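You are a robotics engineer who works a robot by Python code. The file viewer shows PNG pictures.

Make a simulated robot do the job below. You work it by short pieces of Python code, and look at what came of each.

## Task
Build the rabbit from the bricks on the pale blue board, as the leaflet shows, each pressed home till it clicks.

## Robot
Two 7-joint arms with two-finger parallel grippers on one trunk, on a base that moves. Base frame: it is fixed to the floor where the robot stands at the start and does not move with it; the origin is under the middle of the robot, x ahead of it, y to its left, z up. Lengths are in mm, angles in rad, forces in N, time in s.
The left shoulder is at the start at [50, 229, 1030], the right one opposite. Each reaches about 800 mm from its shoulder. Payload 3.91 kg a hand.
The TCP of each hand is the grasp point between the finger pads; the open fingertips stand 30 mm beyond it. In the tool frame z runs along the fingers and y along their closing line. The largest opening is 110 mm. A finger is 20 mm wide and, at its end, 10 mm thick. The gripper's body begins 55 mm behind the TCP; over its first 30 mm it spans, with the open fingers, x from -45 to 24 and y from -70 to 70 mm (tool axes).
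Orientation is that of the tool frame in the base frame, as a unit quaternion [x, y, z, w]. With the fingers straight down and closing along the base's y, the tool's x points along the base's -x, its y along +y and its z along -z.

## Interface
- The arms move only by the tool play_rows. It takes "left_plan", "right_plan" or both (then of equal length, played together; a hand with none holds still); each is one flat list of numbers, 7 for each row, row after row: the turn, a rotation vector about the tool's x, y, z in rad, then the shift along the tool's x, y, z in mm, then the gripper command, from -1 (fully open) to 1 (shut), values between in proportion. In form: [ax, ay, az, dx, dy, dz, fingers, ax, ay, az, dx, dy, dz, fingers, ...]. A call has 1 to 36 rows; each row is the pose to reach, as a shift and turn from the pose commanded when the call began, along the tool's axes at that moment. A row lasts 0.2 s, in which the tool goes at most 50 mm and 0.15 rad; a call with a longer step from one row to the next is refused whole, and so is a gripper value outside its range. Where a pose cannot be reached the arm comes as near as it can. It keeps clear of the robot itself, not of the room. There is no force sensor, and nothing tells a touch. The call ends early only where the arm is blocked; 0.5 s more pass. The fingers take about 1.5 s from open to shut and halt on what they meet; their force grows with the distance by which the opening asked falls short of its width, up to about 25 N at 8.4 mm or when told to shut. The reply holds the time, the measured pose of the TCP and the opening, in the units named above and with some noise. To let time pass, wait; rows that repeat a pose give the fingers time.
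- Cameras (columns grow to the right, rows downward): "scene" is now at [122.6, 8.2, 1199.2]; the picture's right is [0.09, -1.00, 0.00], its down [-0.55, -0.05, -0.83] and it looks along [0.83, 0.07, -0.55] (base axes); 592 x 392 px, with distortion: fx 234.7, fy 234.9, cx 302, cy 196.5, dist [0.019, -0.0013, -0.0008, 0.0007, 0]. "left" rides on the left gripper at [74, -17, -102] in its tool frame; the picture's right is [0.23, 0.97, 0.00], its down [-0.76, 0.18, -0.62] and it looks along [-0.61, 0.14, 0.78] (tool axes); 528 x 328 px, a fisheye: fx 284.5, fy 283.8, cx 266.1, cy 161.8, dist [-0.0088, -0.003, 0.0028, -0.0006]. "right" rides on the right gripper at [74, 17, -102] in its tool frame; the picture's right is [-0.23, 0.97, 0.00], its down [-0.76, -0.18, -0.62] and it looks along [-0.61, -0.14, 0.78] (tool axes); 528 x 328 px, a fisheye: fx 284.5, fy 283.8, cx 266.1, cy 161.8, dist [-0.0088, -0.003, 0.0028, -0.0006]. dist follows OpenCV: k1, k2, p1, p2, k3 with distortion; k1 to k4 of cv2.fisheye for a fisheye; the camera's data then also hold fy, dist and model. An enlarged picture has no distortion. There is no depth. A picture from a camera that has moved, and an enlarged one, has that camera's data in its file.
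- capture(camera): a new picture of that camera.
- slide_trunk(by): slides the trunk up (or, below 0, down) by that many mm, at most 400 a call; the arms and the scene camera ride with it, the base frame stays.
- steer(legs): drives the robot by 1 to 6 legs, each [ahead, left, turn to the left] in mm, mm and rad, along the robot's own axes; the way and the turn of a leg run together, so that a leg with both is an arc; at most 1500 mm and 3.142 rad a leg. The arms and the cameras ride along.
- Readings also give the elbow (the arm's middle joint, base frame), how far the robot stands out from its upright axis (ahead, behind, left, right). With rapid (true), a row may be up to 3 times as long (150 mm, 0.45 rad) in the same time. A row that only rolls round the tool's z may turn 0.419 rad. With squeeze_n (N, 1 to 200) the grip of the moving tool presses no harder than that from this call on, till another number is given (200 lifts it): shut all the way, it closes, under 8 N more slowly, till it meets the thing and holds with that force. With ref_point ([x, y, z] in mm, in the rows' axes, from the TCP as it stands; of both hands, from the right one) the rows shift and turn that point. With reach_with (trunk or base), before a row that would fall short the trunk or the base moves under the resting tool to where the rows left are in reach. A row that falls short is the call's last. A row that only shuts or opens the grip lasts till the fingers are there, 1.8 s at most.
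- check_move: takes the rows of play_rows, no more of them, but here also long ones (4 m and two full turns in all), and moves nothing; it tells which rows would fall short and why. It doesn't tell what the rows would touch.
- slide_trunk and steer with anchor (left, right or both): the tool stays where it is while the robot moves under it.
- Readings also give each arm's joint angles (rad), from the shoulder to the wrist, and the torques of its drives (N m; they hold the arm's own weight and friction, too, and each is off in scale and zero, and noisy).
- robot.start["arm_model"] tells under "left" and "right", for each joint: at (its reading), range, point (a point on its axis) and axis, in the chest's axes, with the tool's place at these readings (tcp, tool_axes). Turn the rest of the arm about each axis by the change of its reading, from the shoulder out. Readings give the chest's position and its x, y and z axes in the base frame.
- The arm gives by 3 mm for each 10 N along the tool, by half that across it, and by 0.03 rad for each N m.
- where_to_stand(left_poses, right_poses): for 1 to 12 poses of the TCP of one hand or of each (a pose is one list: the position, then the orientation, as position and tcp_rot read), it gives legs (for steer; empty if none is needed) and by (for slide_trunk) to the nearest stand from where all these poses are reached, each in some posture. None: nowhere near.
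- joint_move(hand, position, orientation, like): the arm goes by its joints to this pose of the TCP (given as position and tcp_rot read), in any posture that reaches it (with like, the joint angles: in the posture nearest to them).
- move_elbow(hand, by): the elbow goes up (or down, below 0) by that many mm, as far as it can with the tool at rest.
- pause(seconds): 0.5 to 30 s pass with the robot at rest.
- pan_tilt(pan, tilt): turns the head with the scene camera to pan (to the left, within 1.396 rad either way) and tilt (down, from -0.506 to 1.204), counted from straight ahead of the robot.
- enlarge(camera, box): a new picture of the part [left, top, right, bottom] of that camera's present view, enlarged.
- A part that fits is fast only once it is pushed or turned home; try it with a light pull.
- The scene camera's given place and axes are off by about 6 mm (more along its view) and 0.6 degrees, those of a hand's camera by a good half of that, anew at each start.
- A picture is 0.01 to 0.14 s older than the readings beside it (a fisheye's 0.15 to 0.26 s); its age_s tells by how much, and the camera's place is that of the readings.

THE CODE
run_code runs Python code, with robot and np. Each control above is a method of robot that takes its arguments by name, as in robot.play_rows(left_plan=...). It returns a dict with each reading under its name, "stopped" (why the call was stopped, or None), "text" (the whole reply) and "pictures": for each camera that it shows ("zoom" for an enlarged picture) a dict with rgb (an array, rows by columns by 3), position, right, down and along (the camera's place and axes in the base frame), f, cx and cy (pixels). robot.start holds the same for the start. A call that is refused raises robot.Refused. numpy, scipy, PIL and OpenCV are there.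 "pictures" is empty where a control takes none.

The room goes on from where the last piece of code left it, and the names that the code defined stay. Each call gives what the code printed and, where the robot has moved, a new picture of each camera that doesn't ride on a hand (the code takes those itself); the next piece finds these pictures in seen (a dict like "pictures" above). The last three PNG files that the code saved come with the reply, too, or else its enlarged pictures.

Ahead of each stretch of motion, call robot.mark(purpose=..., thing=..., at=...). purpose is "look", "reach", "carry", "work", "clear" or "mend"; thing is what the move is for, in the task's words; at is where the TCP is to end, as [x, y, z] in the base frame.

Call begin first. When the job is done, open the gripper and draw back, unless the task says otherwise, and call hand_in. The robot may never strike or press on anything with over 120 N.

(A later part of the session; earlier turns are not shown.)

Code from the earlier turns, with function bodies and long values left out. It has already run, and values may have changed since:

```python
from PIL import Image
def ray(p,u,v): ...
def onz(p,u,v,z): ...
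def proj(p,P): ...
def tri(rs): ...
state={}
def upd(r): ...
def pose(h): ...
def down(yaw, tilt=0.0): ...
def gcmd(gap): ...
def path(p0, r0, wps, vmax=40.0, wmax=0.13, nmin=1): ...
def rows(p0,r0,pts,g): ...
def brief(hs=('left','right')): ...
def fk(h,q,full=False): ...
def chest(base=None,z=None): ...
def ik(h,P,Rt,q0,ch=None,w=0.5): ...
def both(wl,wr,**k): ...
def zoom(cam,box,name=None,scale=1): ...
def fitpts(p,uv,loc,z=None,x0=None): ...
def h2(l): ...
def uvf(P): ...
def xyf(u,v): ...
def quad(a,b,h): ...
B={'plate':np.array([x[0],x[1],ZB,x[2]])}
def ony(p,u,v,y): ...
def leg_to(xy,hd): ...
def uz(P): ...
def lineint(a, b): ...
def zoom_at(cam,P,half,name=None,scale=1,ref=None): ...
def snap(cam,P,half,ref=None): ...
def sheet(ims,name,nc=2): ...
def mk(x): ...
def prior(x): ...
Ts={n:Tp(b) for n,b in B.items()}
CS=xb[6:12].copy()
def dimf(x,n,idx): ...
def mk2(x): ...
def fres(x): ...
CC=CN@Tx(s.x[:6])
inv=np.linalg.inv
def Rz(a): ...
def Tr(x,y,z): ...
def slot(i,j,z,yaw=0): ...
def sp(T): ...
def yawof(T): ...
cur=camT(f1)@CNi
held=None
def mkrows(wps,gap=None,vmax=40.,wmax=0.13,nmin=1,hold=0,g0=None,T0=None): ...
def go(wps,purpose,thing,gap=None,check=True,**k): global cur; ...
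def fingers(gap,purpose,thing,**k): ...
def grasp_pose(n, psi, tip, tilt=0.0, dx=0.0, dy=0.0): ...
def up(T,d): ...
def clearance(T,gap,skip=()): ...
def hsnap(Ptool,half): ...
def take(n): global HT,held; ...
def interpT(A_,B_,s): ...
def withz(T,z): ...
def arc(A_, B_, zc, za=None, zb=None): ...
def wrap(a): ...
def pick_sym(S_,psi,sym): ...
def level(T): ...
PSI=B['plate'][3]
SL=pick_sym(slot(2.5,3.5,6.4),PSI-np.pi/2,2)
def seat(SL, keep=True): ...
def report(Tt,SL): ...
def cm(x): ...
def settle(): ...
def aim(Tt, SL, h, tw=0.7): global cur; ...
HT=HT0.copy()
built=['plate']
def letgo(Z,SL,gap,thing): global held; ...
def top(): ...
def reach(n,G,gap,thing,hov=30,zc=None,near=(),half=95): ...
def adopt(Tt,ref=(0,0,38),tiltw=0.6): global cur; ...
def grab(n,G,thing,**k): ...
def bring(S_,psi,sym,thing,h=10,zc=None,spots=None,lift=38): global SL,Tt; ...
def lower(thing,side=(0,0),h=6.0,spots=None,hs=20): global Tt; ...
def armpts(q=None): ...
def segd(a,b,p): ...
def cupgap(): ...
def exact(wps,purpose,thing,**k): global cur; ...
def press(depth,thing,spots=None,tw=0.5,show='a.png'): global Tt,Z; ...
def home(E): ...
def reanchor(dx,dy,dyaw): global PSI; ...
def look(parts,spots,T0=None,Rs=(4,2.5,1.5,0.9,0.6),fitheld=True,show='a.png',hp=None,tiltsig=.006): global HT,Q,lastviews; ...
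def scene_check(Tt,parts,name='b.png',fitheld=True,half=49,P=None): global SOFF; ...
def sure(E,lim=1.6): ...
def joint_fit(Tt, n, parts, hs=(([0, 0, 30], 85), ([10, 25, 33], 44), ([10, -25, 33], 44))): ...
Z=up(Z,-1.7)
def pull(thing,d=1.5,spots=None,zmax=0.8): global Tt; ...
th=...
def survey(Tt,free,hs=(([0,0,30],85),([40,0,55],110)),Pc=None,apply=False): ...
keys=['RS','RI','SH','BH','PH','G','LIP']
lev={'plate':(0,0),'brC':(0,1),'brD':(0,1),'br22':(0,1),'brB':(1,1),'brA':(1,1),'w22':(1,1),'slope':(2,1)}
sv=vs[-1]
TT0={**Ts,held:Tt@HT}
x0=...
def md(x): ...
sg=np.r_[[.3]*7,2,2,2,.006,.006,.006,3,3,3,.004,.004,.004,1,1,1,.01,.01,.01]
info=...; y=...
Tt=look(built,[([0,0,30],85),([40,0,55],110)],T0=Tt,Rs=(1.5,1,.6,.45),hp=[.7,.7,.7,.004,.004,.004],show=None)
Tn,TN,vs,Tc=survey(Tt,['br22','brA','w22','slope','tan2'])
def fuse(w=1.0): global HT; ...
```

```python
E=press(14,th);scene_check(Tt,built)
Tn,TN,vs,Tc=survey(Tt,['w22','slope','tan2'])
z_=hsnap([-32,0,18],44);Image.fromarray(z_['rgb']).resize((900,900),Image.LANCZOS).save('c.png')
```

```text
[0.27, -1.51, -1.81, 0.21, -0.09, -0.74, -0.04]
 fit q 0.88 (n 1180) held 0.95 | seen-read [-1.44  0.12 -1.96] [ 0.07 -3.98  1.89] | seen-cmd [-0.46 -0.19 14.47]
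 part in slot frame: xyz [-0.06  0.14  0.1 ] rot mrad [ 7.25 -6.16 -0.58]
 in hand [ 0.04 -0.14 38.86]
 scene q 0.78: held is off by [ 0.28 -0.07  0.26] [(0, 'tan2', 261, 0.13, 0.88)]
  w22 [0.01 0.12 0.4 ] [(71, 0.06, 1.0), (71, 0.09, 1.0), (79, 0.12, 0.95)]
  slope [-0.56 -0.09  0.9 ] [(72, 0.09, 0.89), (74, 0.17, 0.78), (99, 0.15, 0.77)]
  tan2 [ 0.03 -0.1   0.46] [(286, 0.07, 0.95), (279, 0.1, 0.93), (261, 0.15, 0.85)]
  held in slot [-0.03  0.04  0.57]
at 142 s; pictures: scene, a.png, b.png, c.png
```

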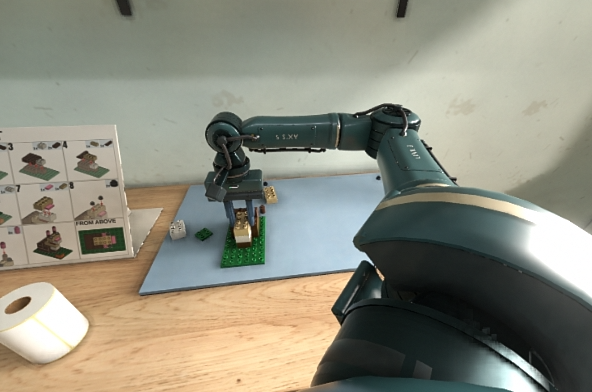

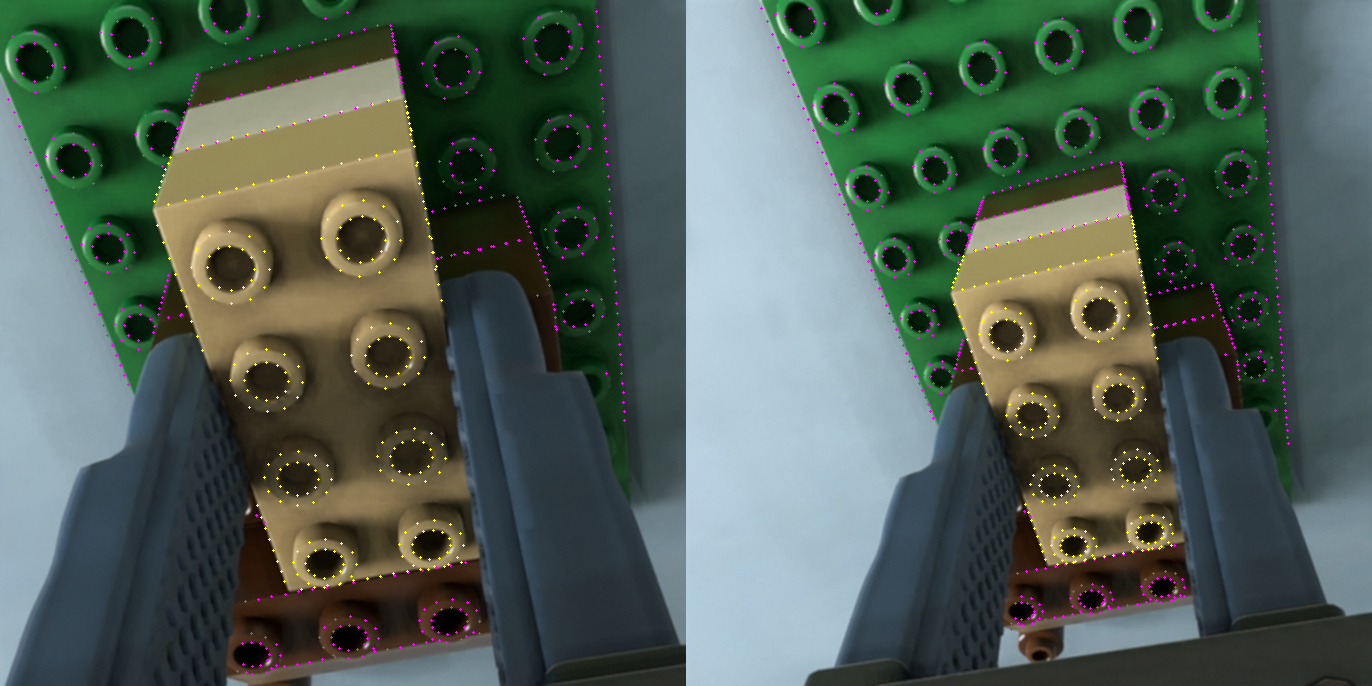

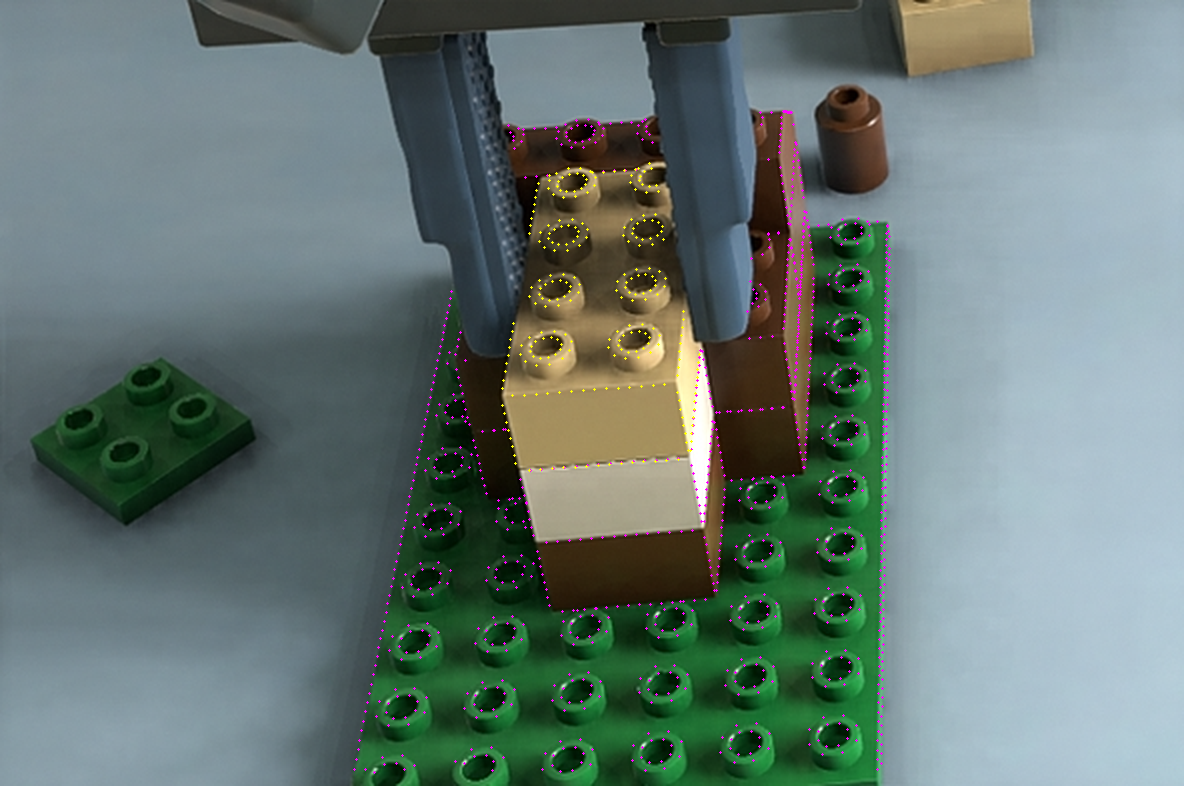

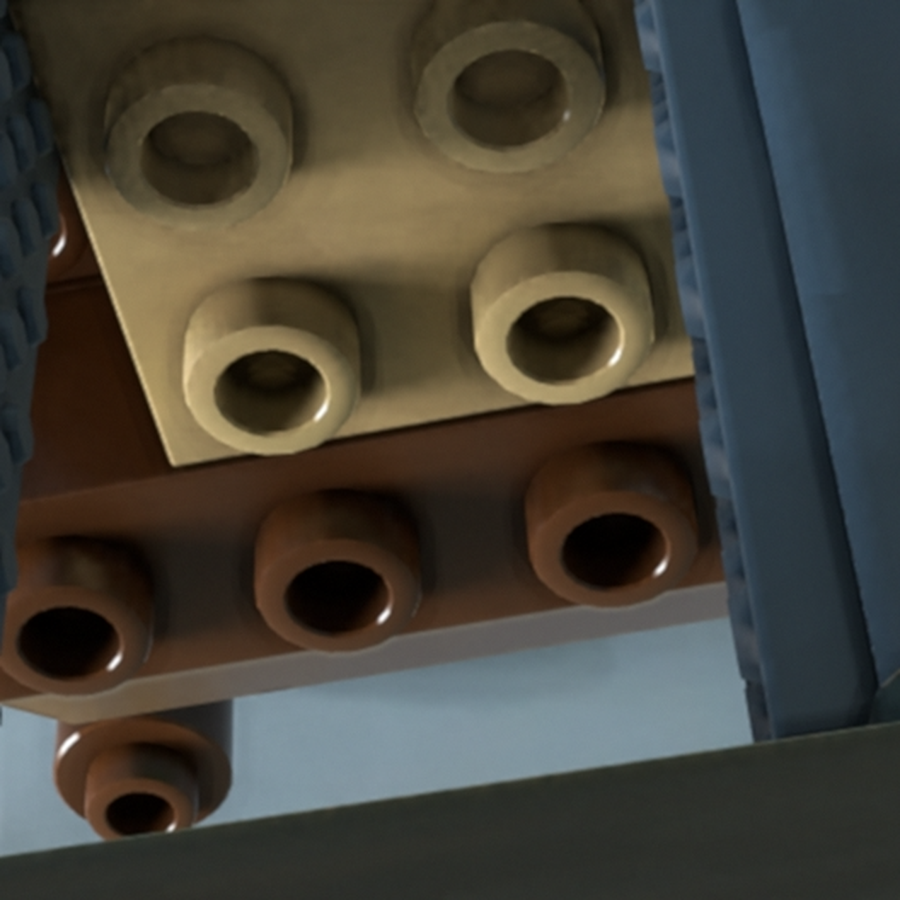

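```python
z_=hsnap([32,0,45],44);Image.fromarray(z_['rgb']).resize((900,900),Image.LANCZOS).save('a.png')
sv=snap('scene',(Tt@HT)[:3,3]-[25,0,5],49);Image.fromarray(sv['rgb'][110:290,200:420]).resize((1100,900),Image.LANCZOS).save('b.png')
ok=pull(th)
```

```text
fit q 0.88 (n 1182) held 0.96 | seen-read [-2.4   0.47 -1.42] [ -9.59 -12.01   2.22] | seen-cmd [-0.46 -0.19 -1.03]
 part in slot frame: xyz [-0.08  0.15  0.12] rot mrad [ 7.75 -5.77 -0.58]
 HOLDS
at 143 s; pictures: scene, a.png, b.png, c.png
```

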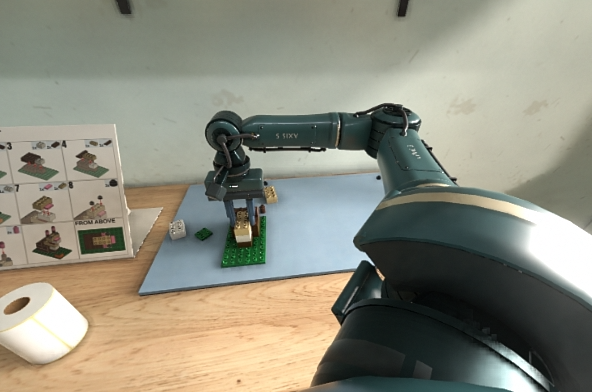

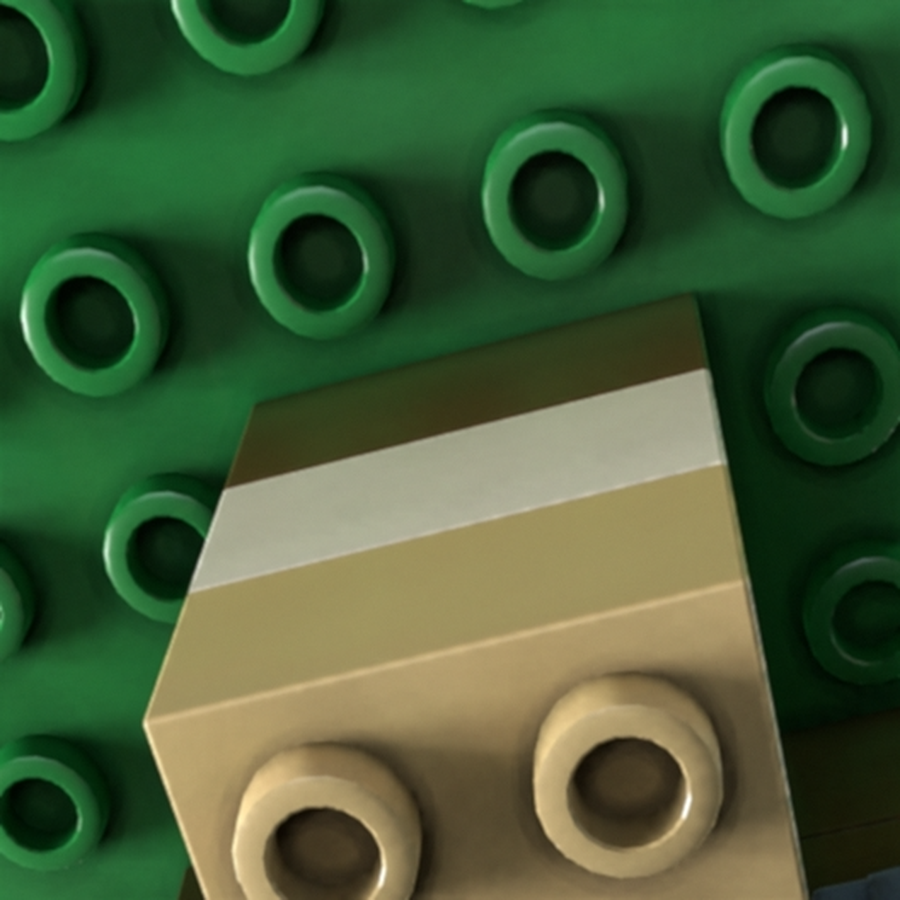

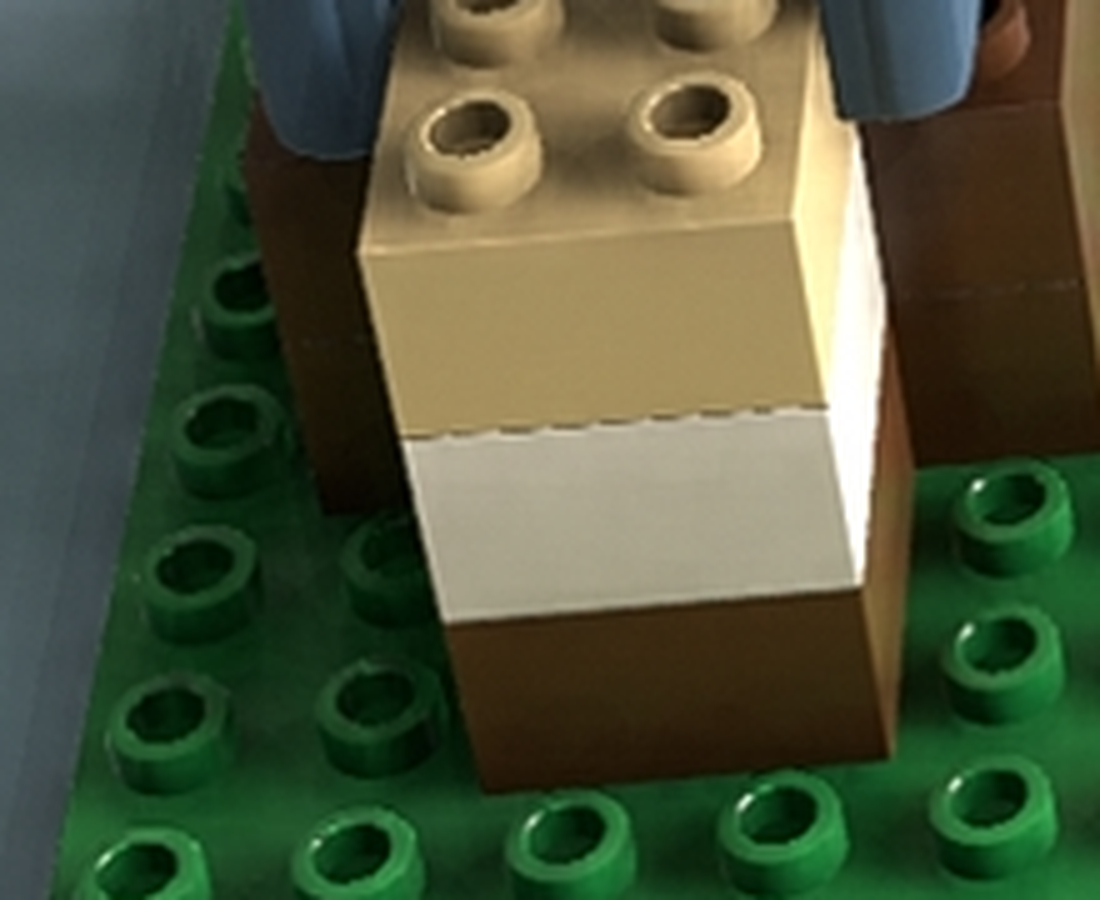

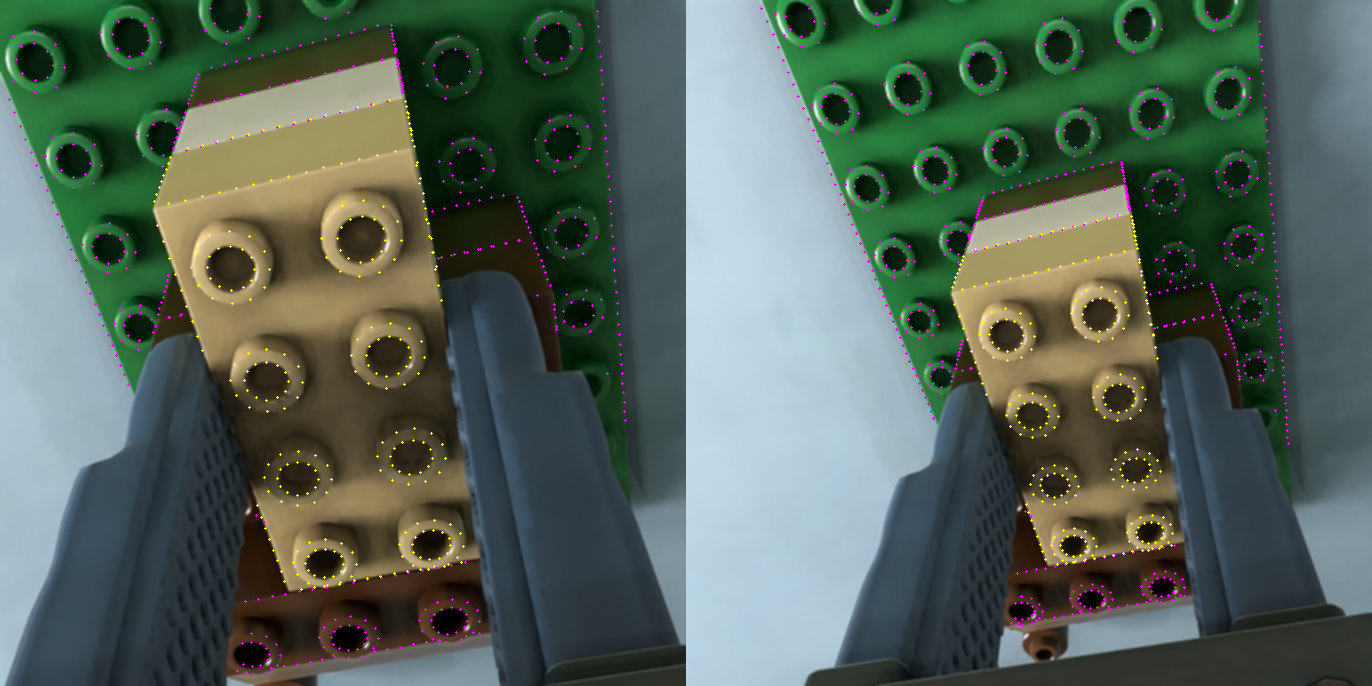

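```python
letgo(Z,SL,42,th)
reanchor(0.5,-0.5,0.002)
n='org';G=grasp_pose(n,B[n][3],8.5);th='orange 2x2 brick'
reach(n,G,46,th,near=['pur']);print(cupgap())
```

```text
clearance {'pur': 14.7}
right [ 888.1 -443.8  843.7] yaw -0.551 z-axis [-0.001, -0.002, -1.0] gap 46.0 q [1.531, 2.269, -1.541, 1.634, -1.548, 1.571, -2.211] elbow [600.6, -534.2, 1037.0]
t 149.6 stopped None base [264.4, -168.9, 1.01] chest z 1026.4 out [452.0, 295.0, 595.0, 721.0]
 fit q 0.94 (n 262) held 1.00 | seen-read [ 3.85 -2.64 -0.21] [ 8.25  0.05 -4.67] | seen-cmd [ 5.14 -4.74  4.92]
 seen-cmd rot (base axes, mrad) [-8.97  7.05  6.24]
123
at 150 s; pictures: scene, a.png
```

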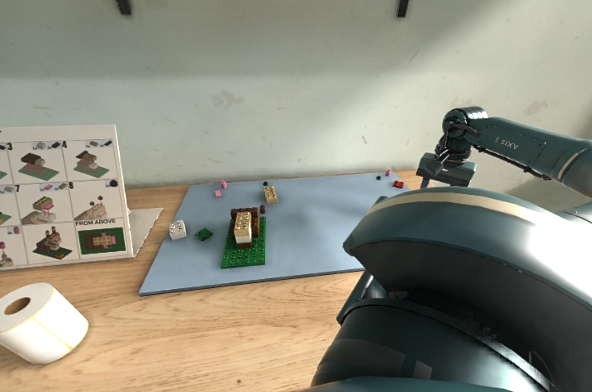

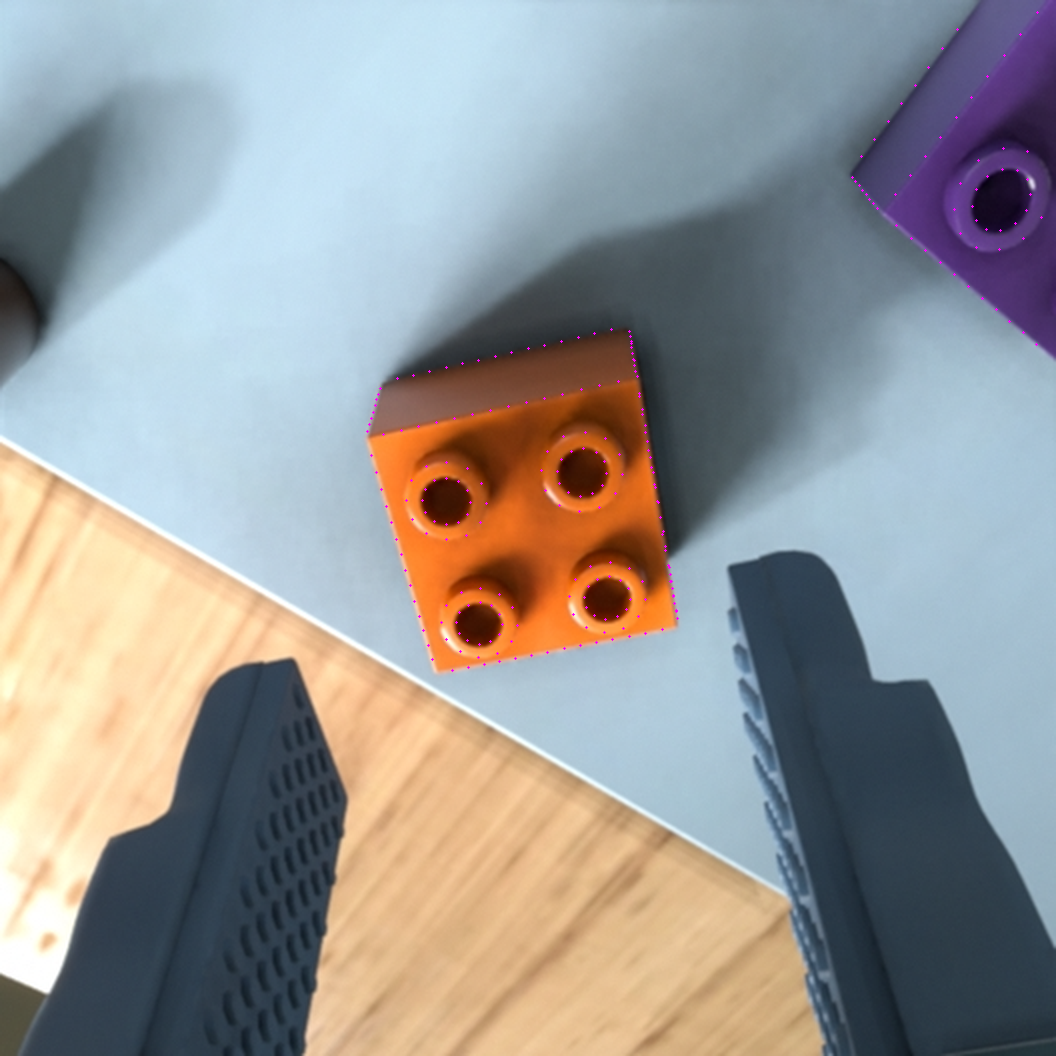

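```python
grab(n,G,th)
SPO=[([0,0,30],85),([0,-45,45],100)]
bring(slot(8.5,0.5,6.4),PSI,4,th,h=13,spots=SPO)
if Q['q']>0.8 and Q['tilt']<14:
    E=lower(th,spots=SPO);scene_check(Tt,built)
    if sure(E):
        E=press(9,th,spots=SPO);scene_check(Tt,built)
```

```text
gap 30.3
right [696.3  53.8 827.3] yaw 0.174 z-axis [0.0, 0.0, -1.0] gap 30.6 q [1.358, 1.007, -1.342, 1.984, -1.656, 1.66, -1.344] elbow [797.1, -228.2, 990.0]
t 156.2 stopped None base [264.4, -168.9, 1.01] chest z 1026.6 out [475.0, 295.0, 595.0, 546.0]
[11.34, 1.73, 5.83, 0.56, 0.05, -0.11, -0.04]
 fit q 0.84 (n 717) held 0.89 | seen-read [-0.67  0.54 -2.24] [ 3.56 -4.9  -1.3 ] | seen-cmd [-3.04  4.49 -2.44]
 part in slot frame: xyz [-2.2   4.81 12.8 ] rot mrad [-1.48 -0.74 -5.86]
 in hand [ 0.17 -0.05 36.26]
 fit q 0.92 (n 623) held 0.94 | seen-read [ 0.14  0.74 -0.91] [ 2.91 -4.92 -1.76] | seen-cmd [ 0.76  0.33 -0.23]
 part in slot frame: xyz [0.84 0.22 5.89] rot mrad [ 0.21 -3.93  4.67]
 in hand [ 0.23 -0.01 36.14]
 scene q 0.75: held is off by [0.38 0.34 0.45] [(0, 'org', 148, 0.13, 0.77)]
 sure {'q': 0.9165168539325843, 'qh': 0.936, 'tilt': np.float64(4.921099804202757)}
[4.63, 0.56, 1.05, -0.02, -0.26, -0.99, -0.03]
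 fit q 0.94 (n 546) held 0.97 | seen-read [ 0.66  1.4  -1.46] [ 2.44 -1.49 -4.8 ] | seen-cmd [-0.02  0.12  8.89]
 part in slot frame: xyz [-0.    0.15 -0.09] rot mrad [ 1.48 -3.56 -2.42]
 in hand [ 0.2  -0.02 36.12]
 scene q 0.77: held is off by [0.14 0.21 0.2 ] [(0, 'org', 147, 0.12, 0.8)]
at 159 s; pictures: scene, a.png, b.png
```

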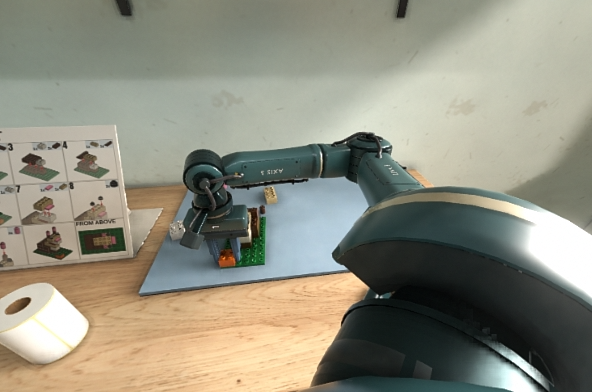

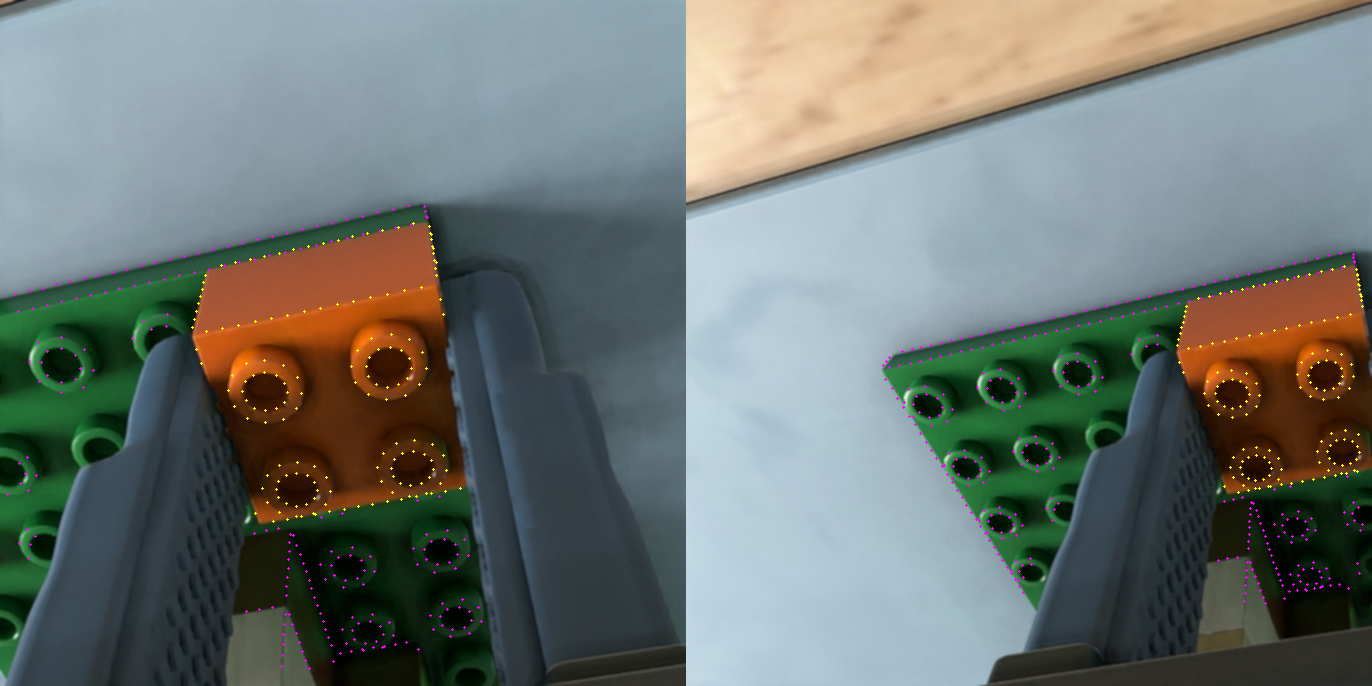

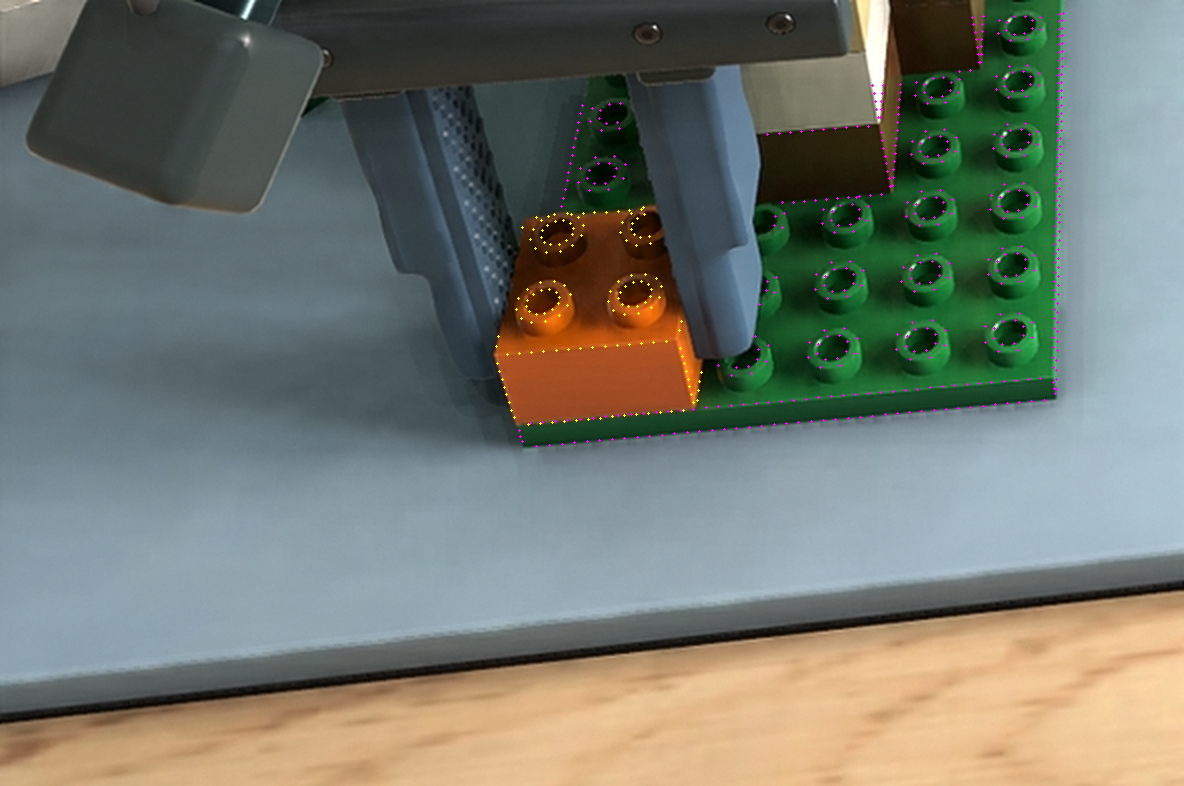

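```python
print(cupgap())
if home(E) and pull(th,d=1.0,spots=SPO):
    letgo(Z,SL,42,th)
    n='red';G=grasp_pose(n,B[n][3],1.5);th='red 2x2 plate'
    reach(n,G,48,th,near=['bk2','pk2'],hov=16);print(cupgap())
```

```text
83
 fit q 0.95 (n 548) held 0.95 | seen-read [ 0.48  0.71 -1.82] [ 2.41 -6.32 -2.11] | seen-cmd [-0.03  0.12 -1.09]
 part in slot frame: xyz [ 0.03  0.14 -0.09] rot mrad [ 1.15 -4.67 -1.91]
 HOLDS
 clearance {}
right [1052.3 -415.8  816. ] yaw -0.419 z-axis [-0.004, 0.001, -1.0] gap 47.4 q [1.216, 1.618, -1.365, 0.642, -1.44, 1.499, -2.69] elbow [752.9, -407.5, 1027.8]
t 166.7 stopped None base [264.4, -168.9, 1.01] chest z 1024.7 out [452.0, 295.0, 595.0, 846.0]
 fit q 0.91 (n 186) held 1.00 | seen-read [ 3.94 -2.97  0.74] [ 5.99 -3.51 -1.88] | seen-cmd [ 1.56 -3.52 -0.87]
 seen-cmd rot (base axes, mrad) [-6.16  5.05 -1.25]
105
at 167 s; pictures: scene, c.png, a.png
```

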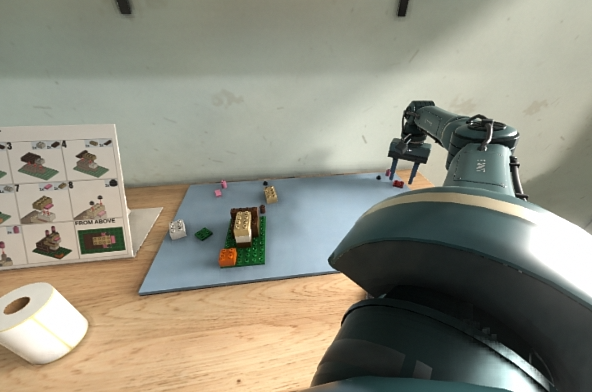

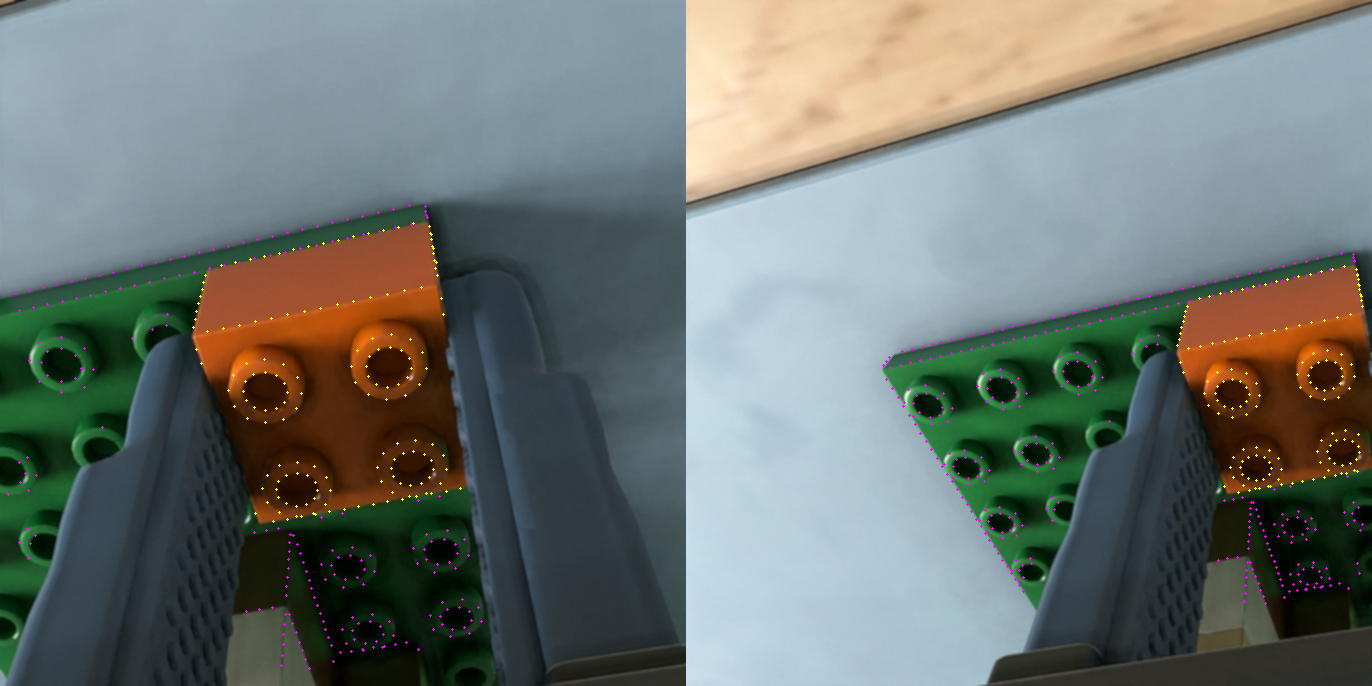

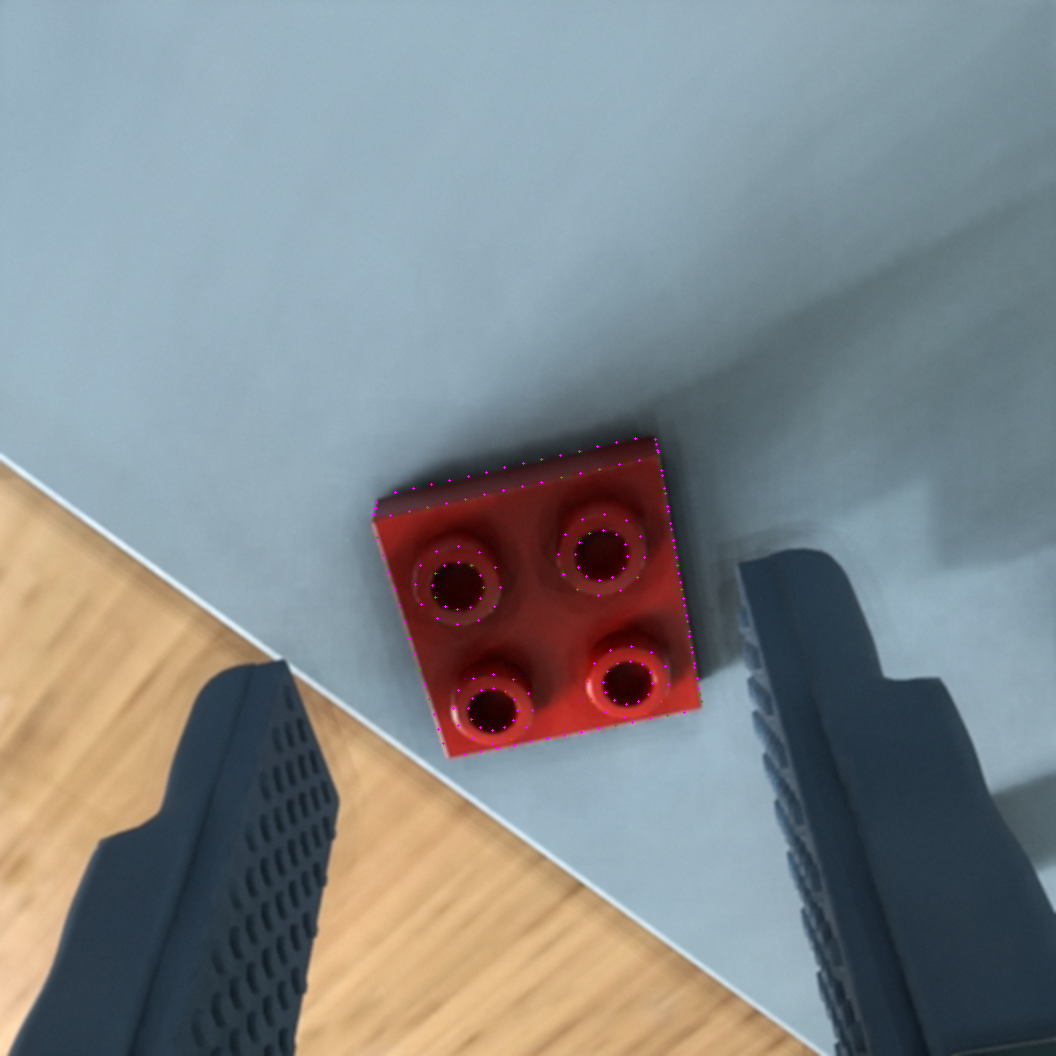

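```python
def grab_flat(n,G,thing,half=70,tol=0.8,near=(),**k):
    go([up(G,6),G],'reach',thing,vmax=10);settle()
    Tt=look([n]+list(near),[([0,0,30],half)],T0=cur,Rs=(2.5,1.5,.9,.6),show='c.png',tiltsig=.004)
    e=ap(inv(G),ap(Tt,np.array([[0,0,30.]])))[0]-[0,0,30];print(' tips off (tool axes)',e)
    adopt(Tt,ref=(0,0,30),tiltw=0)
    if abs(e[2])>tol or np.abs(e[:2]).max()>2: exact([G],'reach',thing)
    fingers(0,'reach',thing,**k);take(n);print(' gap',state['right_finger_gap'],'in hand',HT[:3,3])
grab_flat(n,G,th)
bring(slot(5.5,2.5,64),PSI,4,th,h=13)
scene_check(Tt,built);print(cupgap())
```

```text
fit q 0.99 (n 189) held 1.00 | seen-read [ 2.95 -3.44 -0.09] [-1.1  -4.66 -3.89] | seen-cmd [-0.01 -1.44 -0.02]
 tips off (tool axes) [-0.61 -1.35  0.02]
 seen-cmd rot (base axes, mrad) [-1.54 -0.82 -0.97]
 gap 30.9 in hand [ 0.61  1.35 31.48]
right [751.   30.5 880.2] yaw 0.174 z-axis [-0.001, 0.006, -1.0] gap 30.9 q [1.464, 1.122, -1.292, 1.913, -1.553, 1.752, -1.518] elbow [793.6, -259.2, 1013.4]
t 173.4 stopped None base [264.4, -168.9, 1.01] chest z 1024.4 out [482.0, 295.0, 595.0, 567.0]
[11.05, 1.12, 6.13, 0.14, -0.02, -0.11, -0.03]
 fit q 0.81 (n 1832) held 0.93 | seen-read [-0.09  0.08 -0.73] [ 2.43 -6.28 -3.57] | seen-cmd [-3.61  4.2   0.32]
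 part in slot frame: xyz [-2.73  3.38 13.21] rot mrad [ 1.46 -5.19 -3.44]
 in hand [ 0.68 -0.17 31.58]
 scene q 0.75: held is off by [ 0.6  -0.11  0.61] [(0, 'red', 137, 0.07, 0.91)]
97
at 173 s; pictures: scene, c.png, a.png, b.png
```

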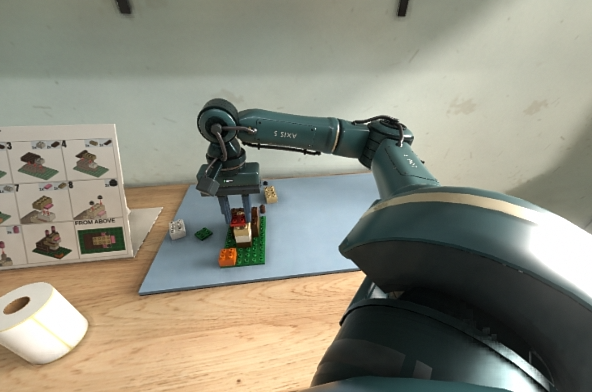

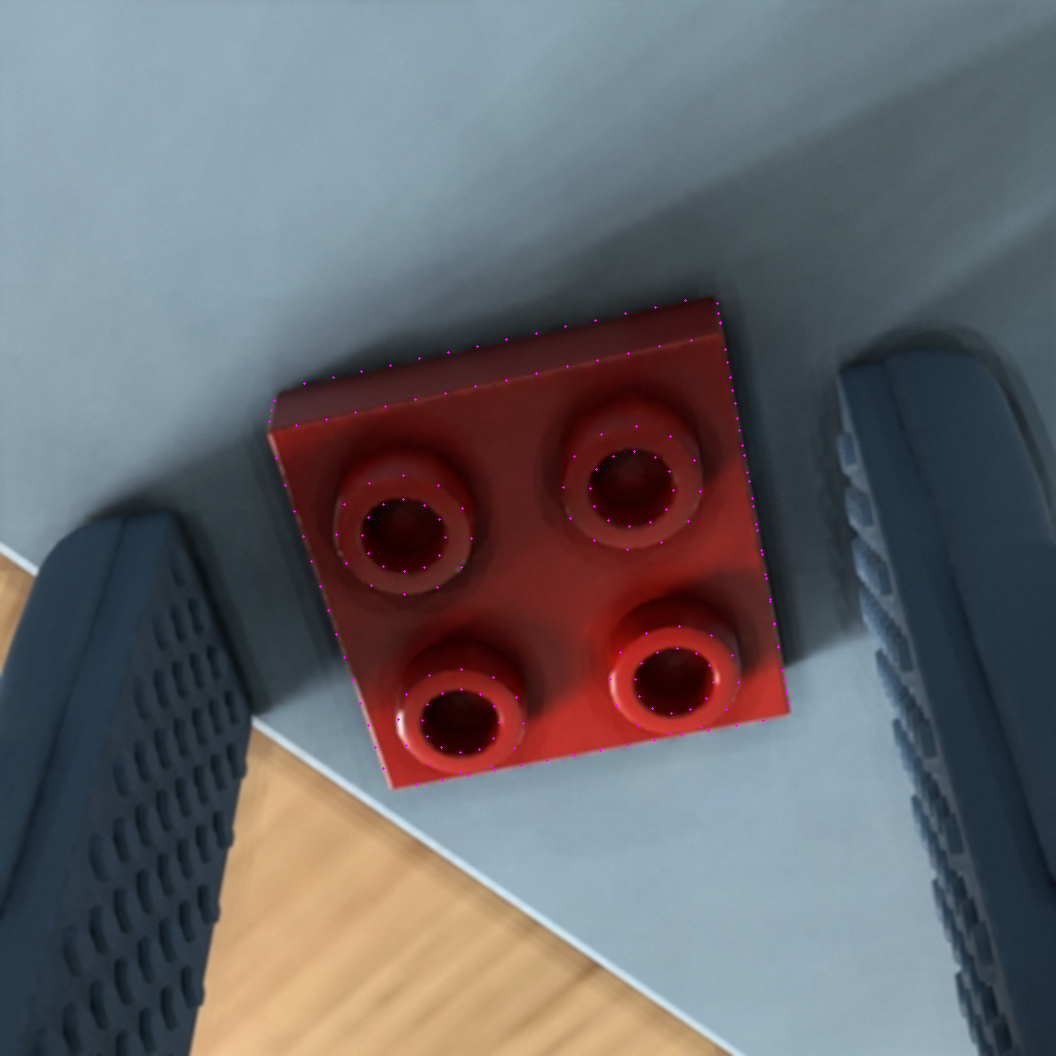

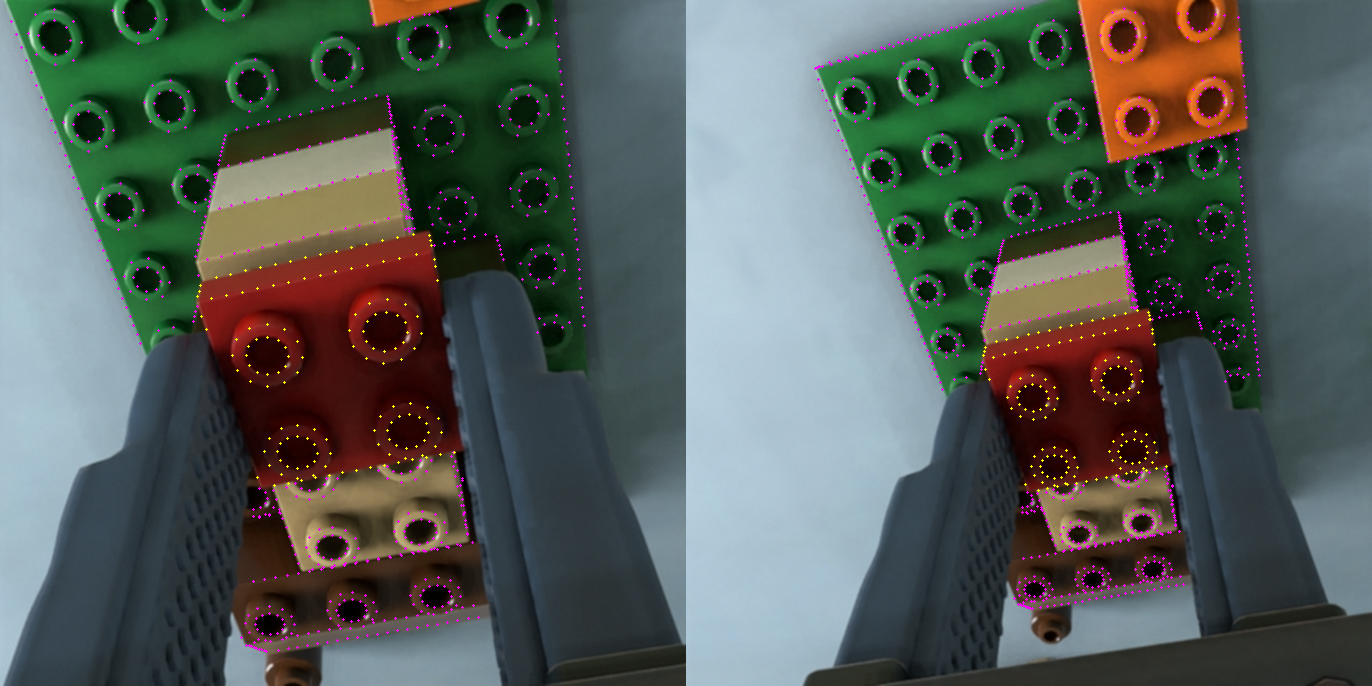

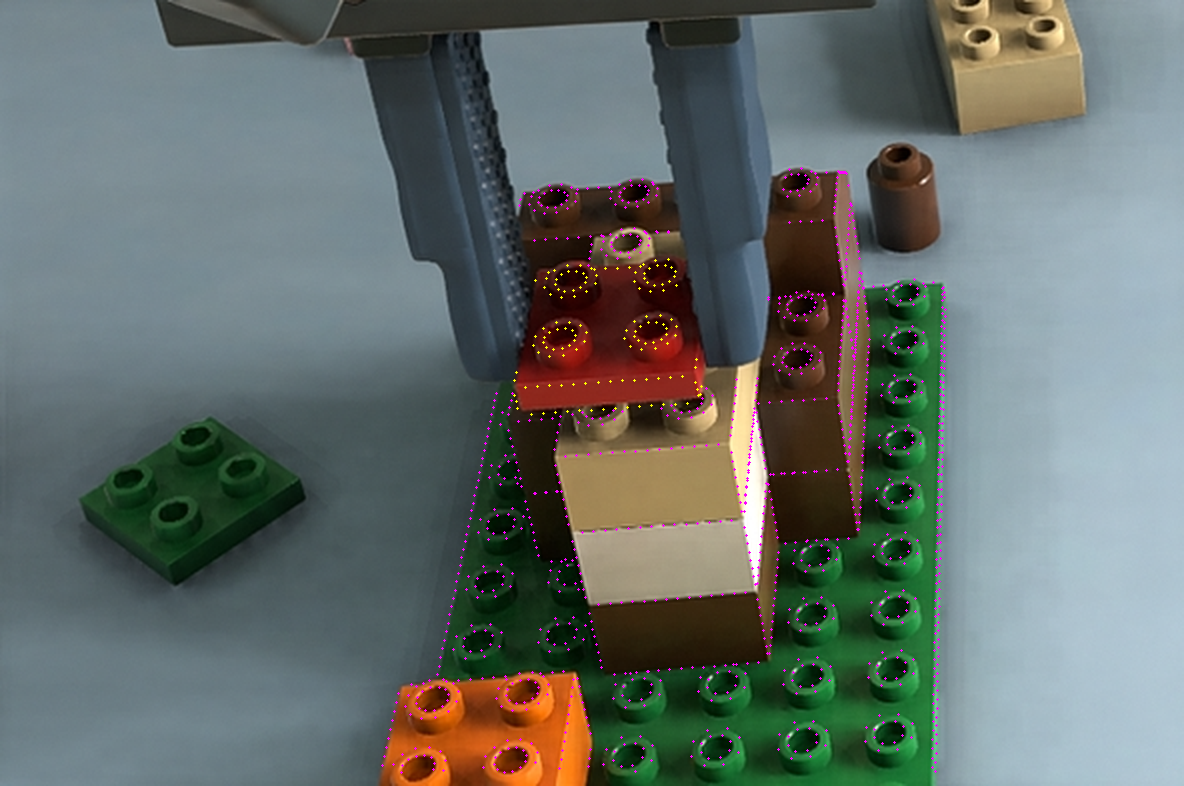

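```python
for k,dz in dict(brC=.1,brD=.1,br22=.1,org=.1,brB=.3,brA=.3,w22=.3,slope=.5,tan2=.5).items(): Ts[k]=Tr(0,0,dz)@Ts[k]
SL=Tr(0,0,.65)@SL
E=lower(th);scene_check(Tt,built)
if sure(E):
    E=press(9,th);scene_check(Tt,built)
```

```text
fit q 0.85 (n 1842) held 0.94 | seen-read [ 0.91  0.69 -0.01] [ 0.62 -3.81 -3.02] | seen-cmd [ 0.58 -0.26  1.2 ]
 part in slot frame: xyz [ 0.72 -0.34  7.03] rot mrad [ 1.07 -5.17  7.22]
 in hand [ 0.58 -0.25 31.75]
 scene q 0.80: held is off by [0.39 0.09 0.47] [(0, 'red', 136, 0.11, 0.91)]
 sure {'q': 0.8525950054288817, 'qh': 0.9402372881355933, 'tilt': np.float64(3.8133513941171917)}
[4.45, 0.55, 1.16, 0.3, -0.1, -0.61, -0.04]
 fit q 0.89 (n 1749) held 0.92 | seen-read [0.86 0.59 0.01] [ 0.49 -2.92 -4.85] | seen-cmd [ 0.43 -0.02  8.05]
 part in slot frame: xyz [ 0.38  0.02 -1.11] rot mrad [ 3.82  2.39 -1.02]
 in hand [ 0.47 -0.26 31.91]
 scene q 0.79: held is off by [0.38 0.16 0.47] [(0, 'red', 137, 0.09, 0.91)]
at 176 s; pictures: scene, a.png, b.png
```

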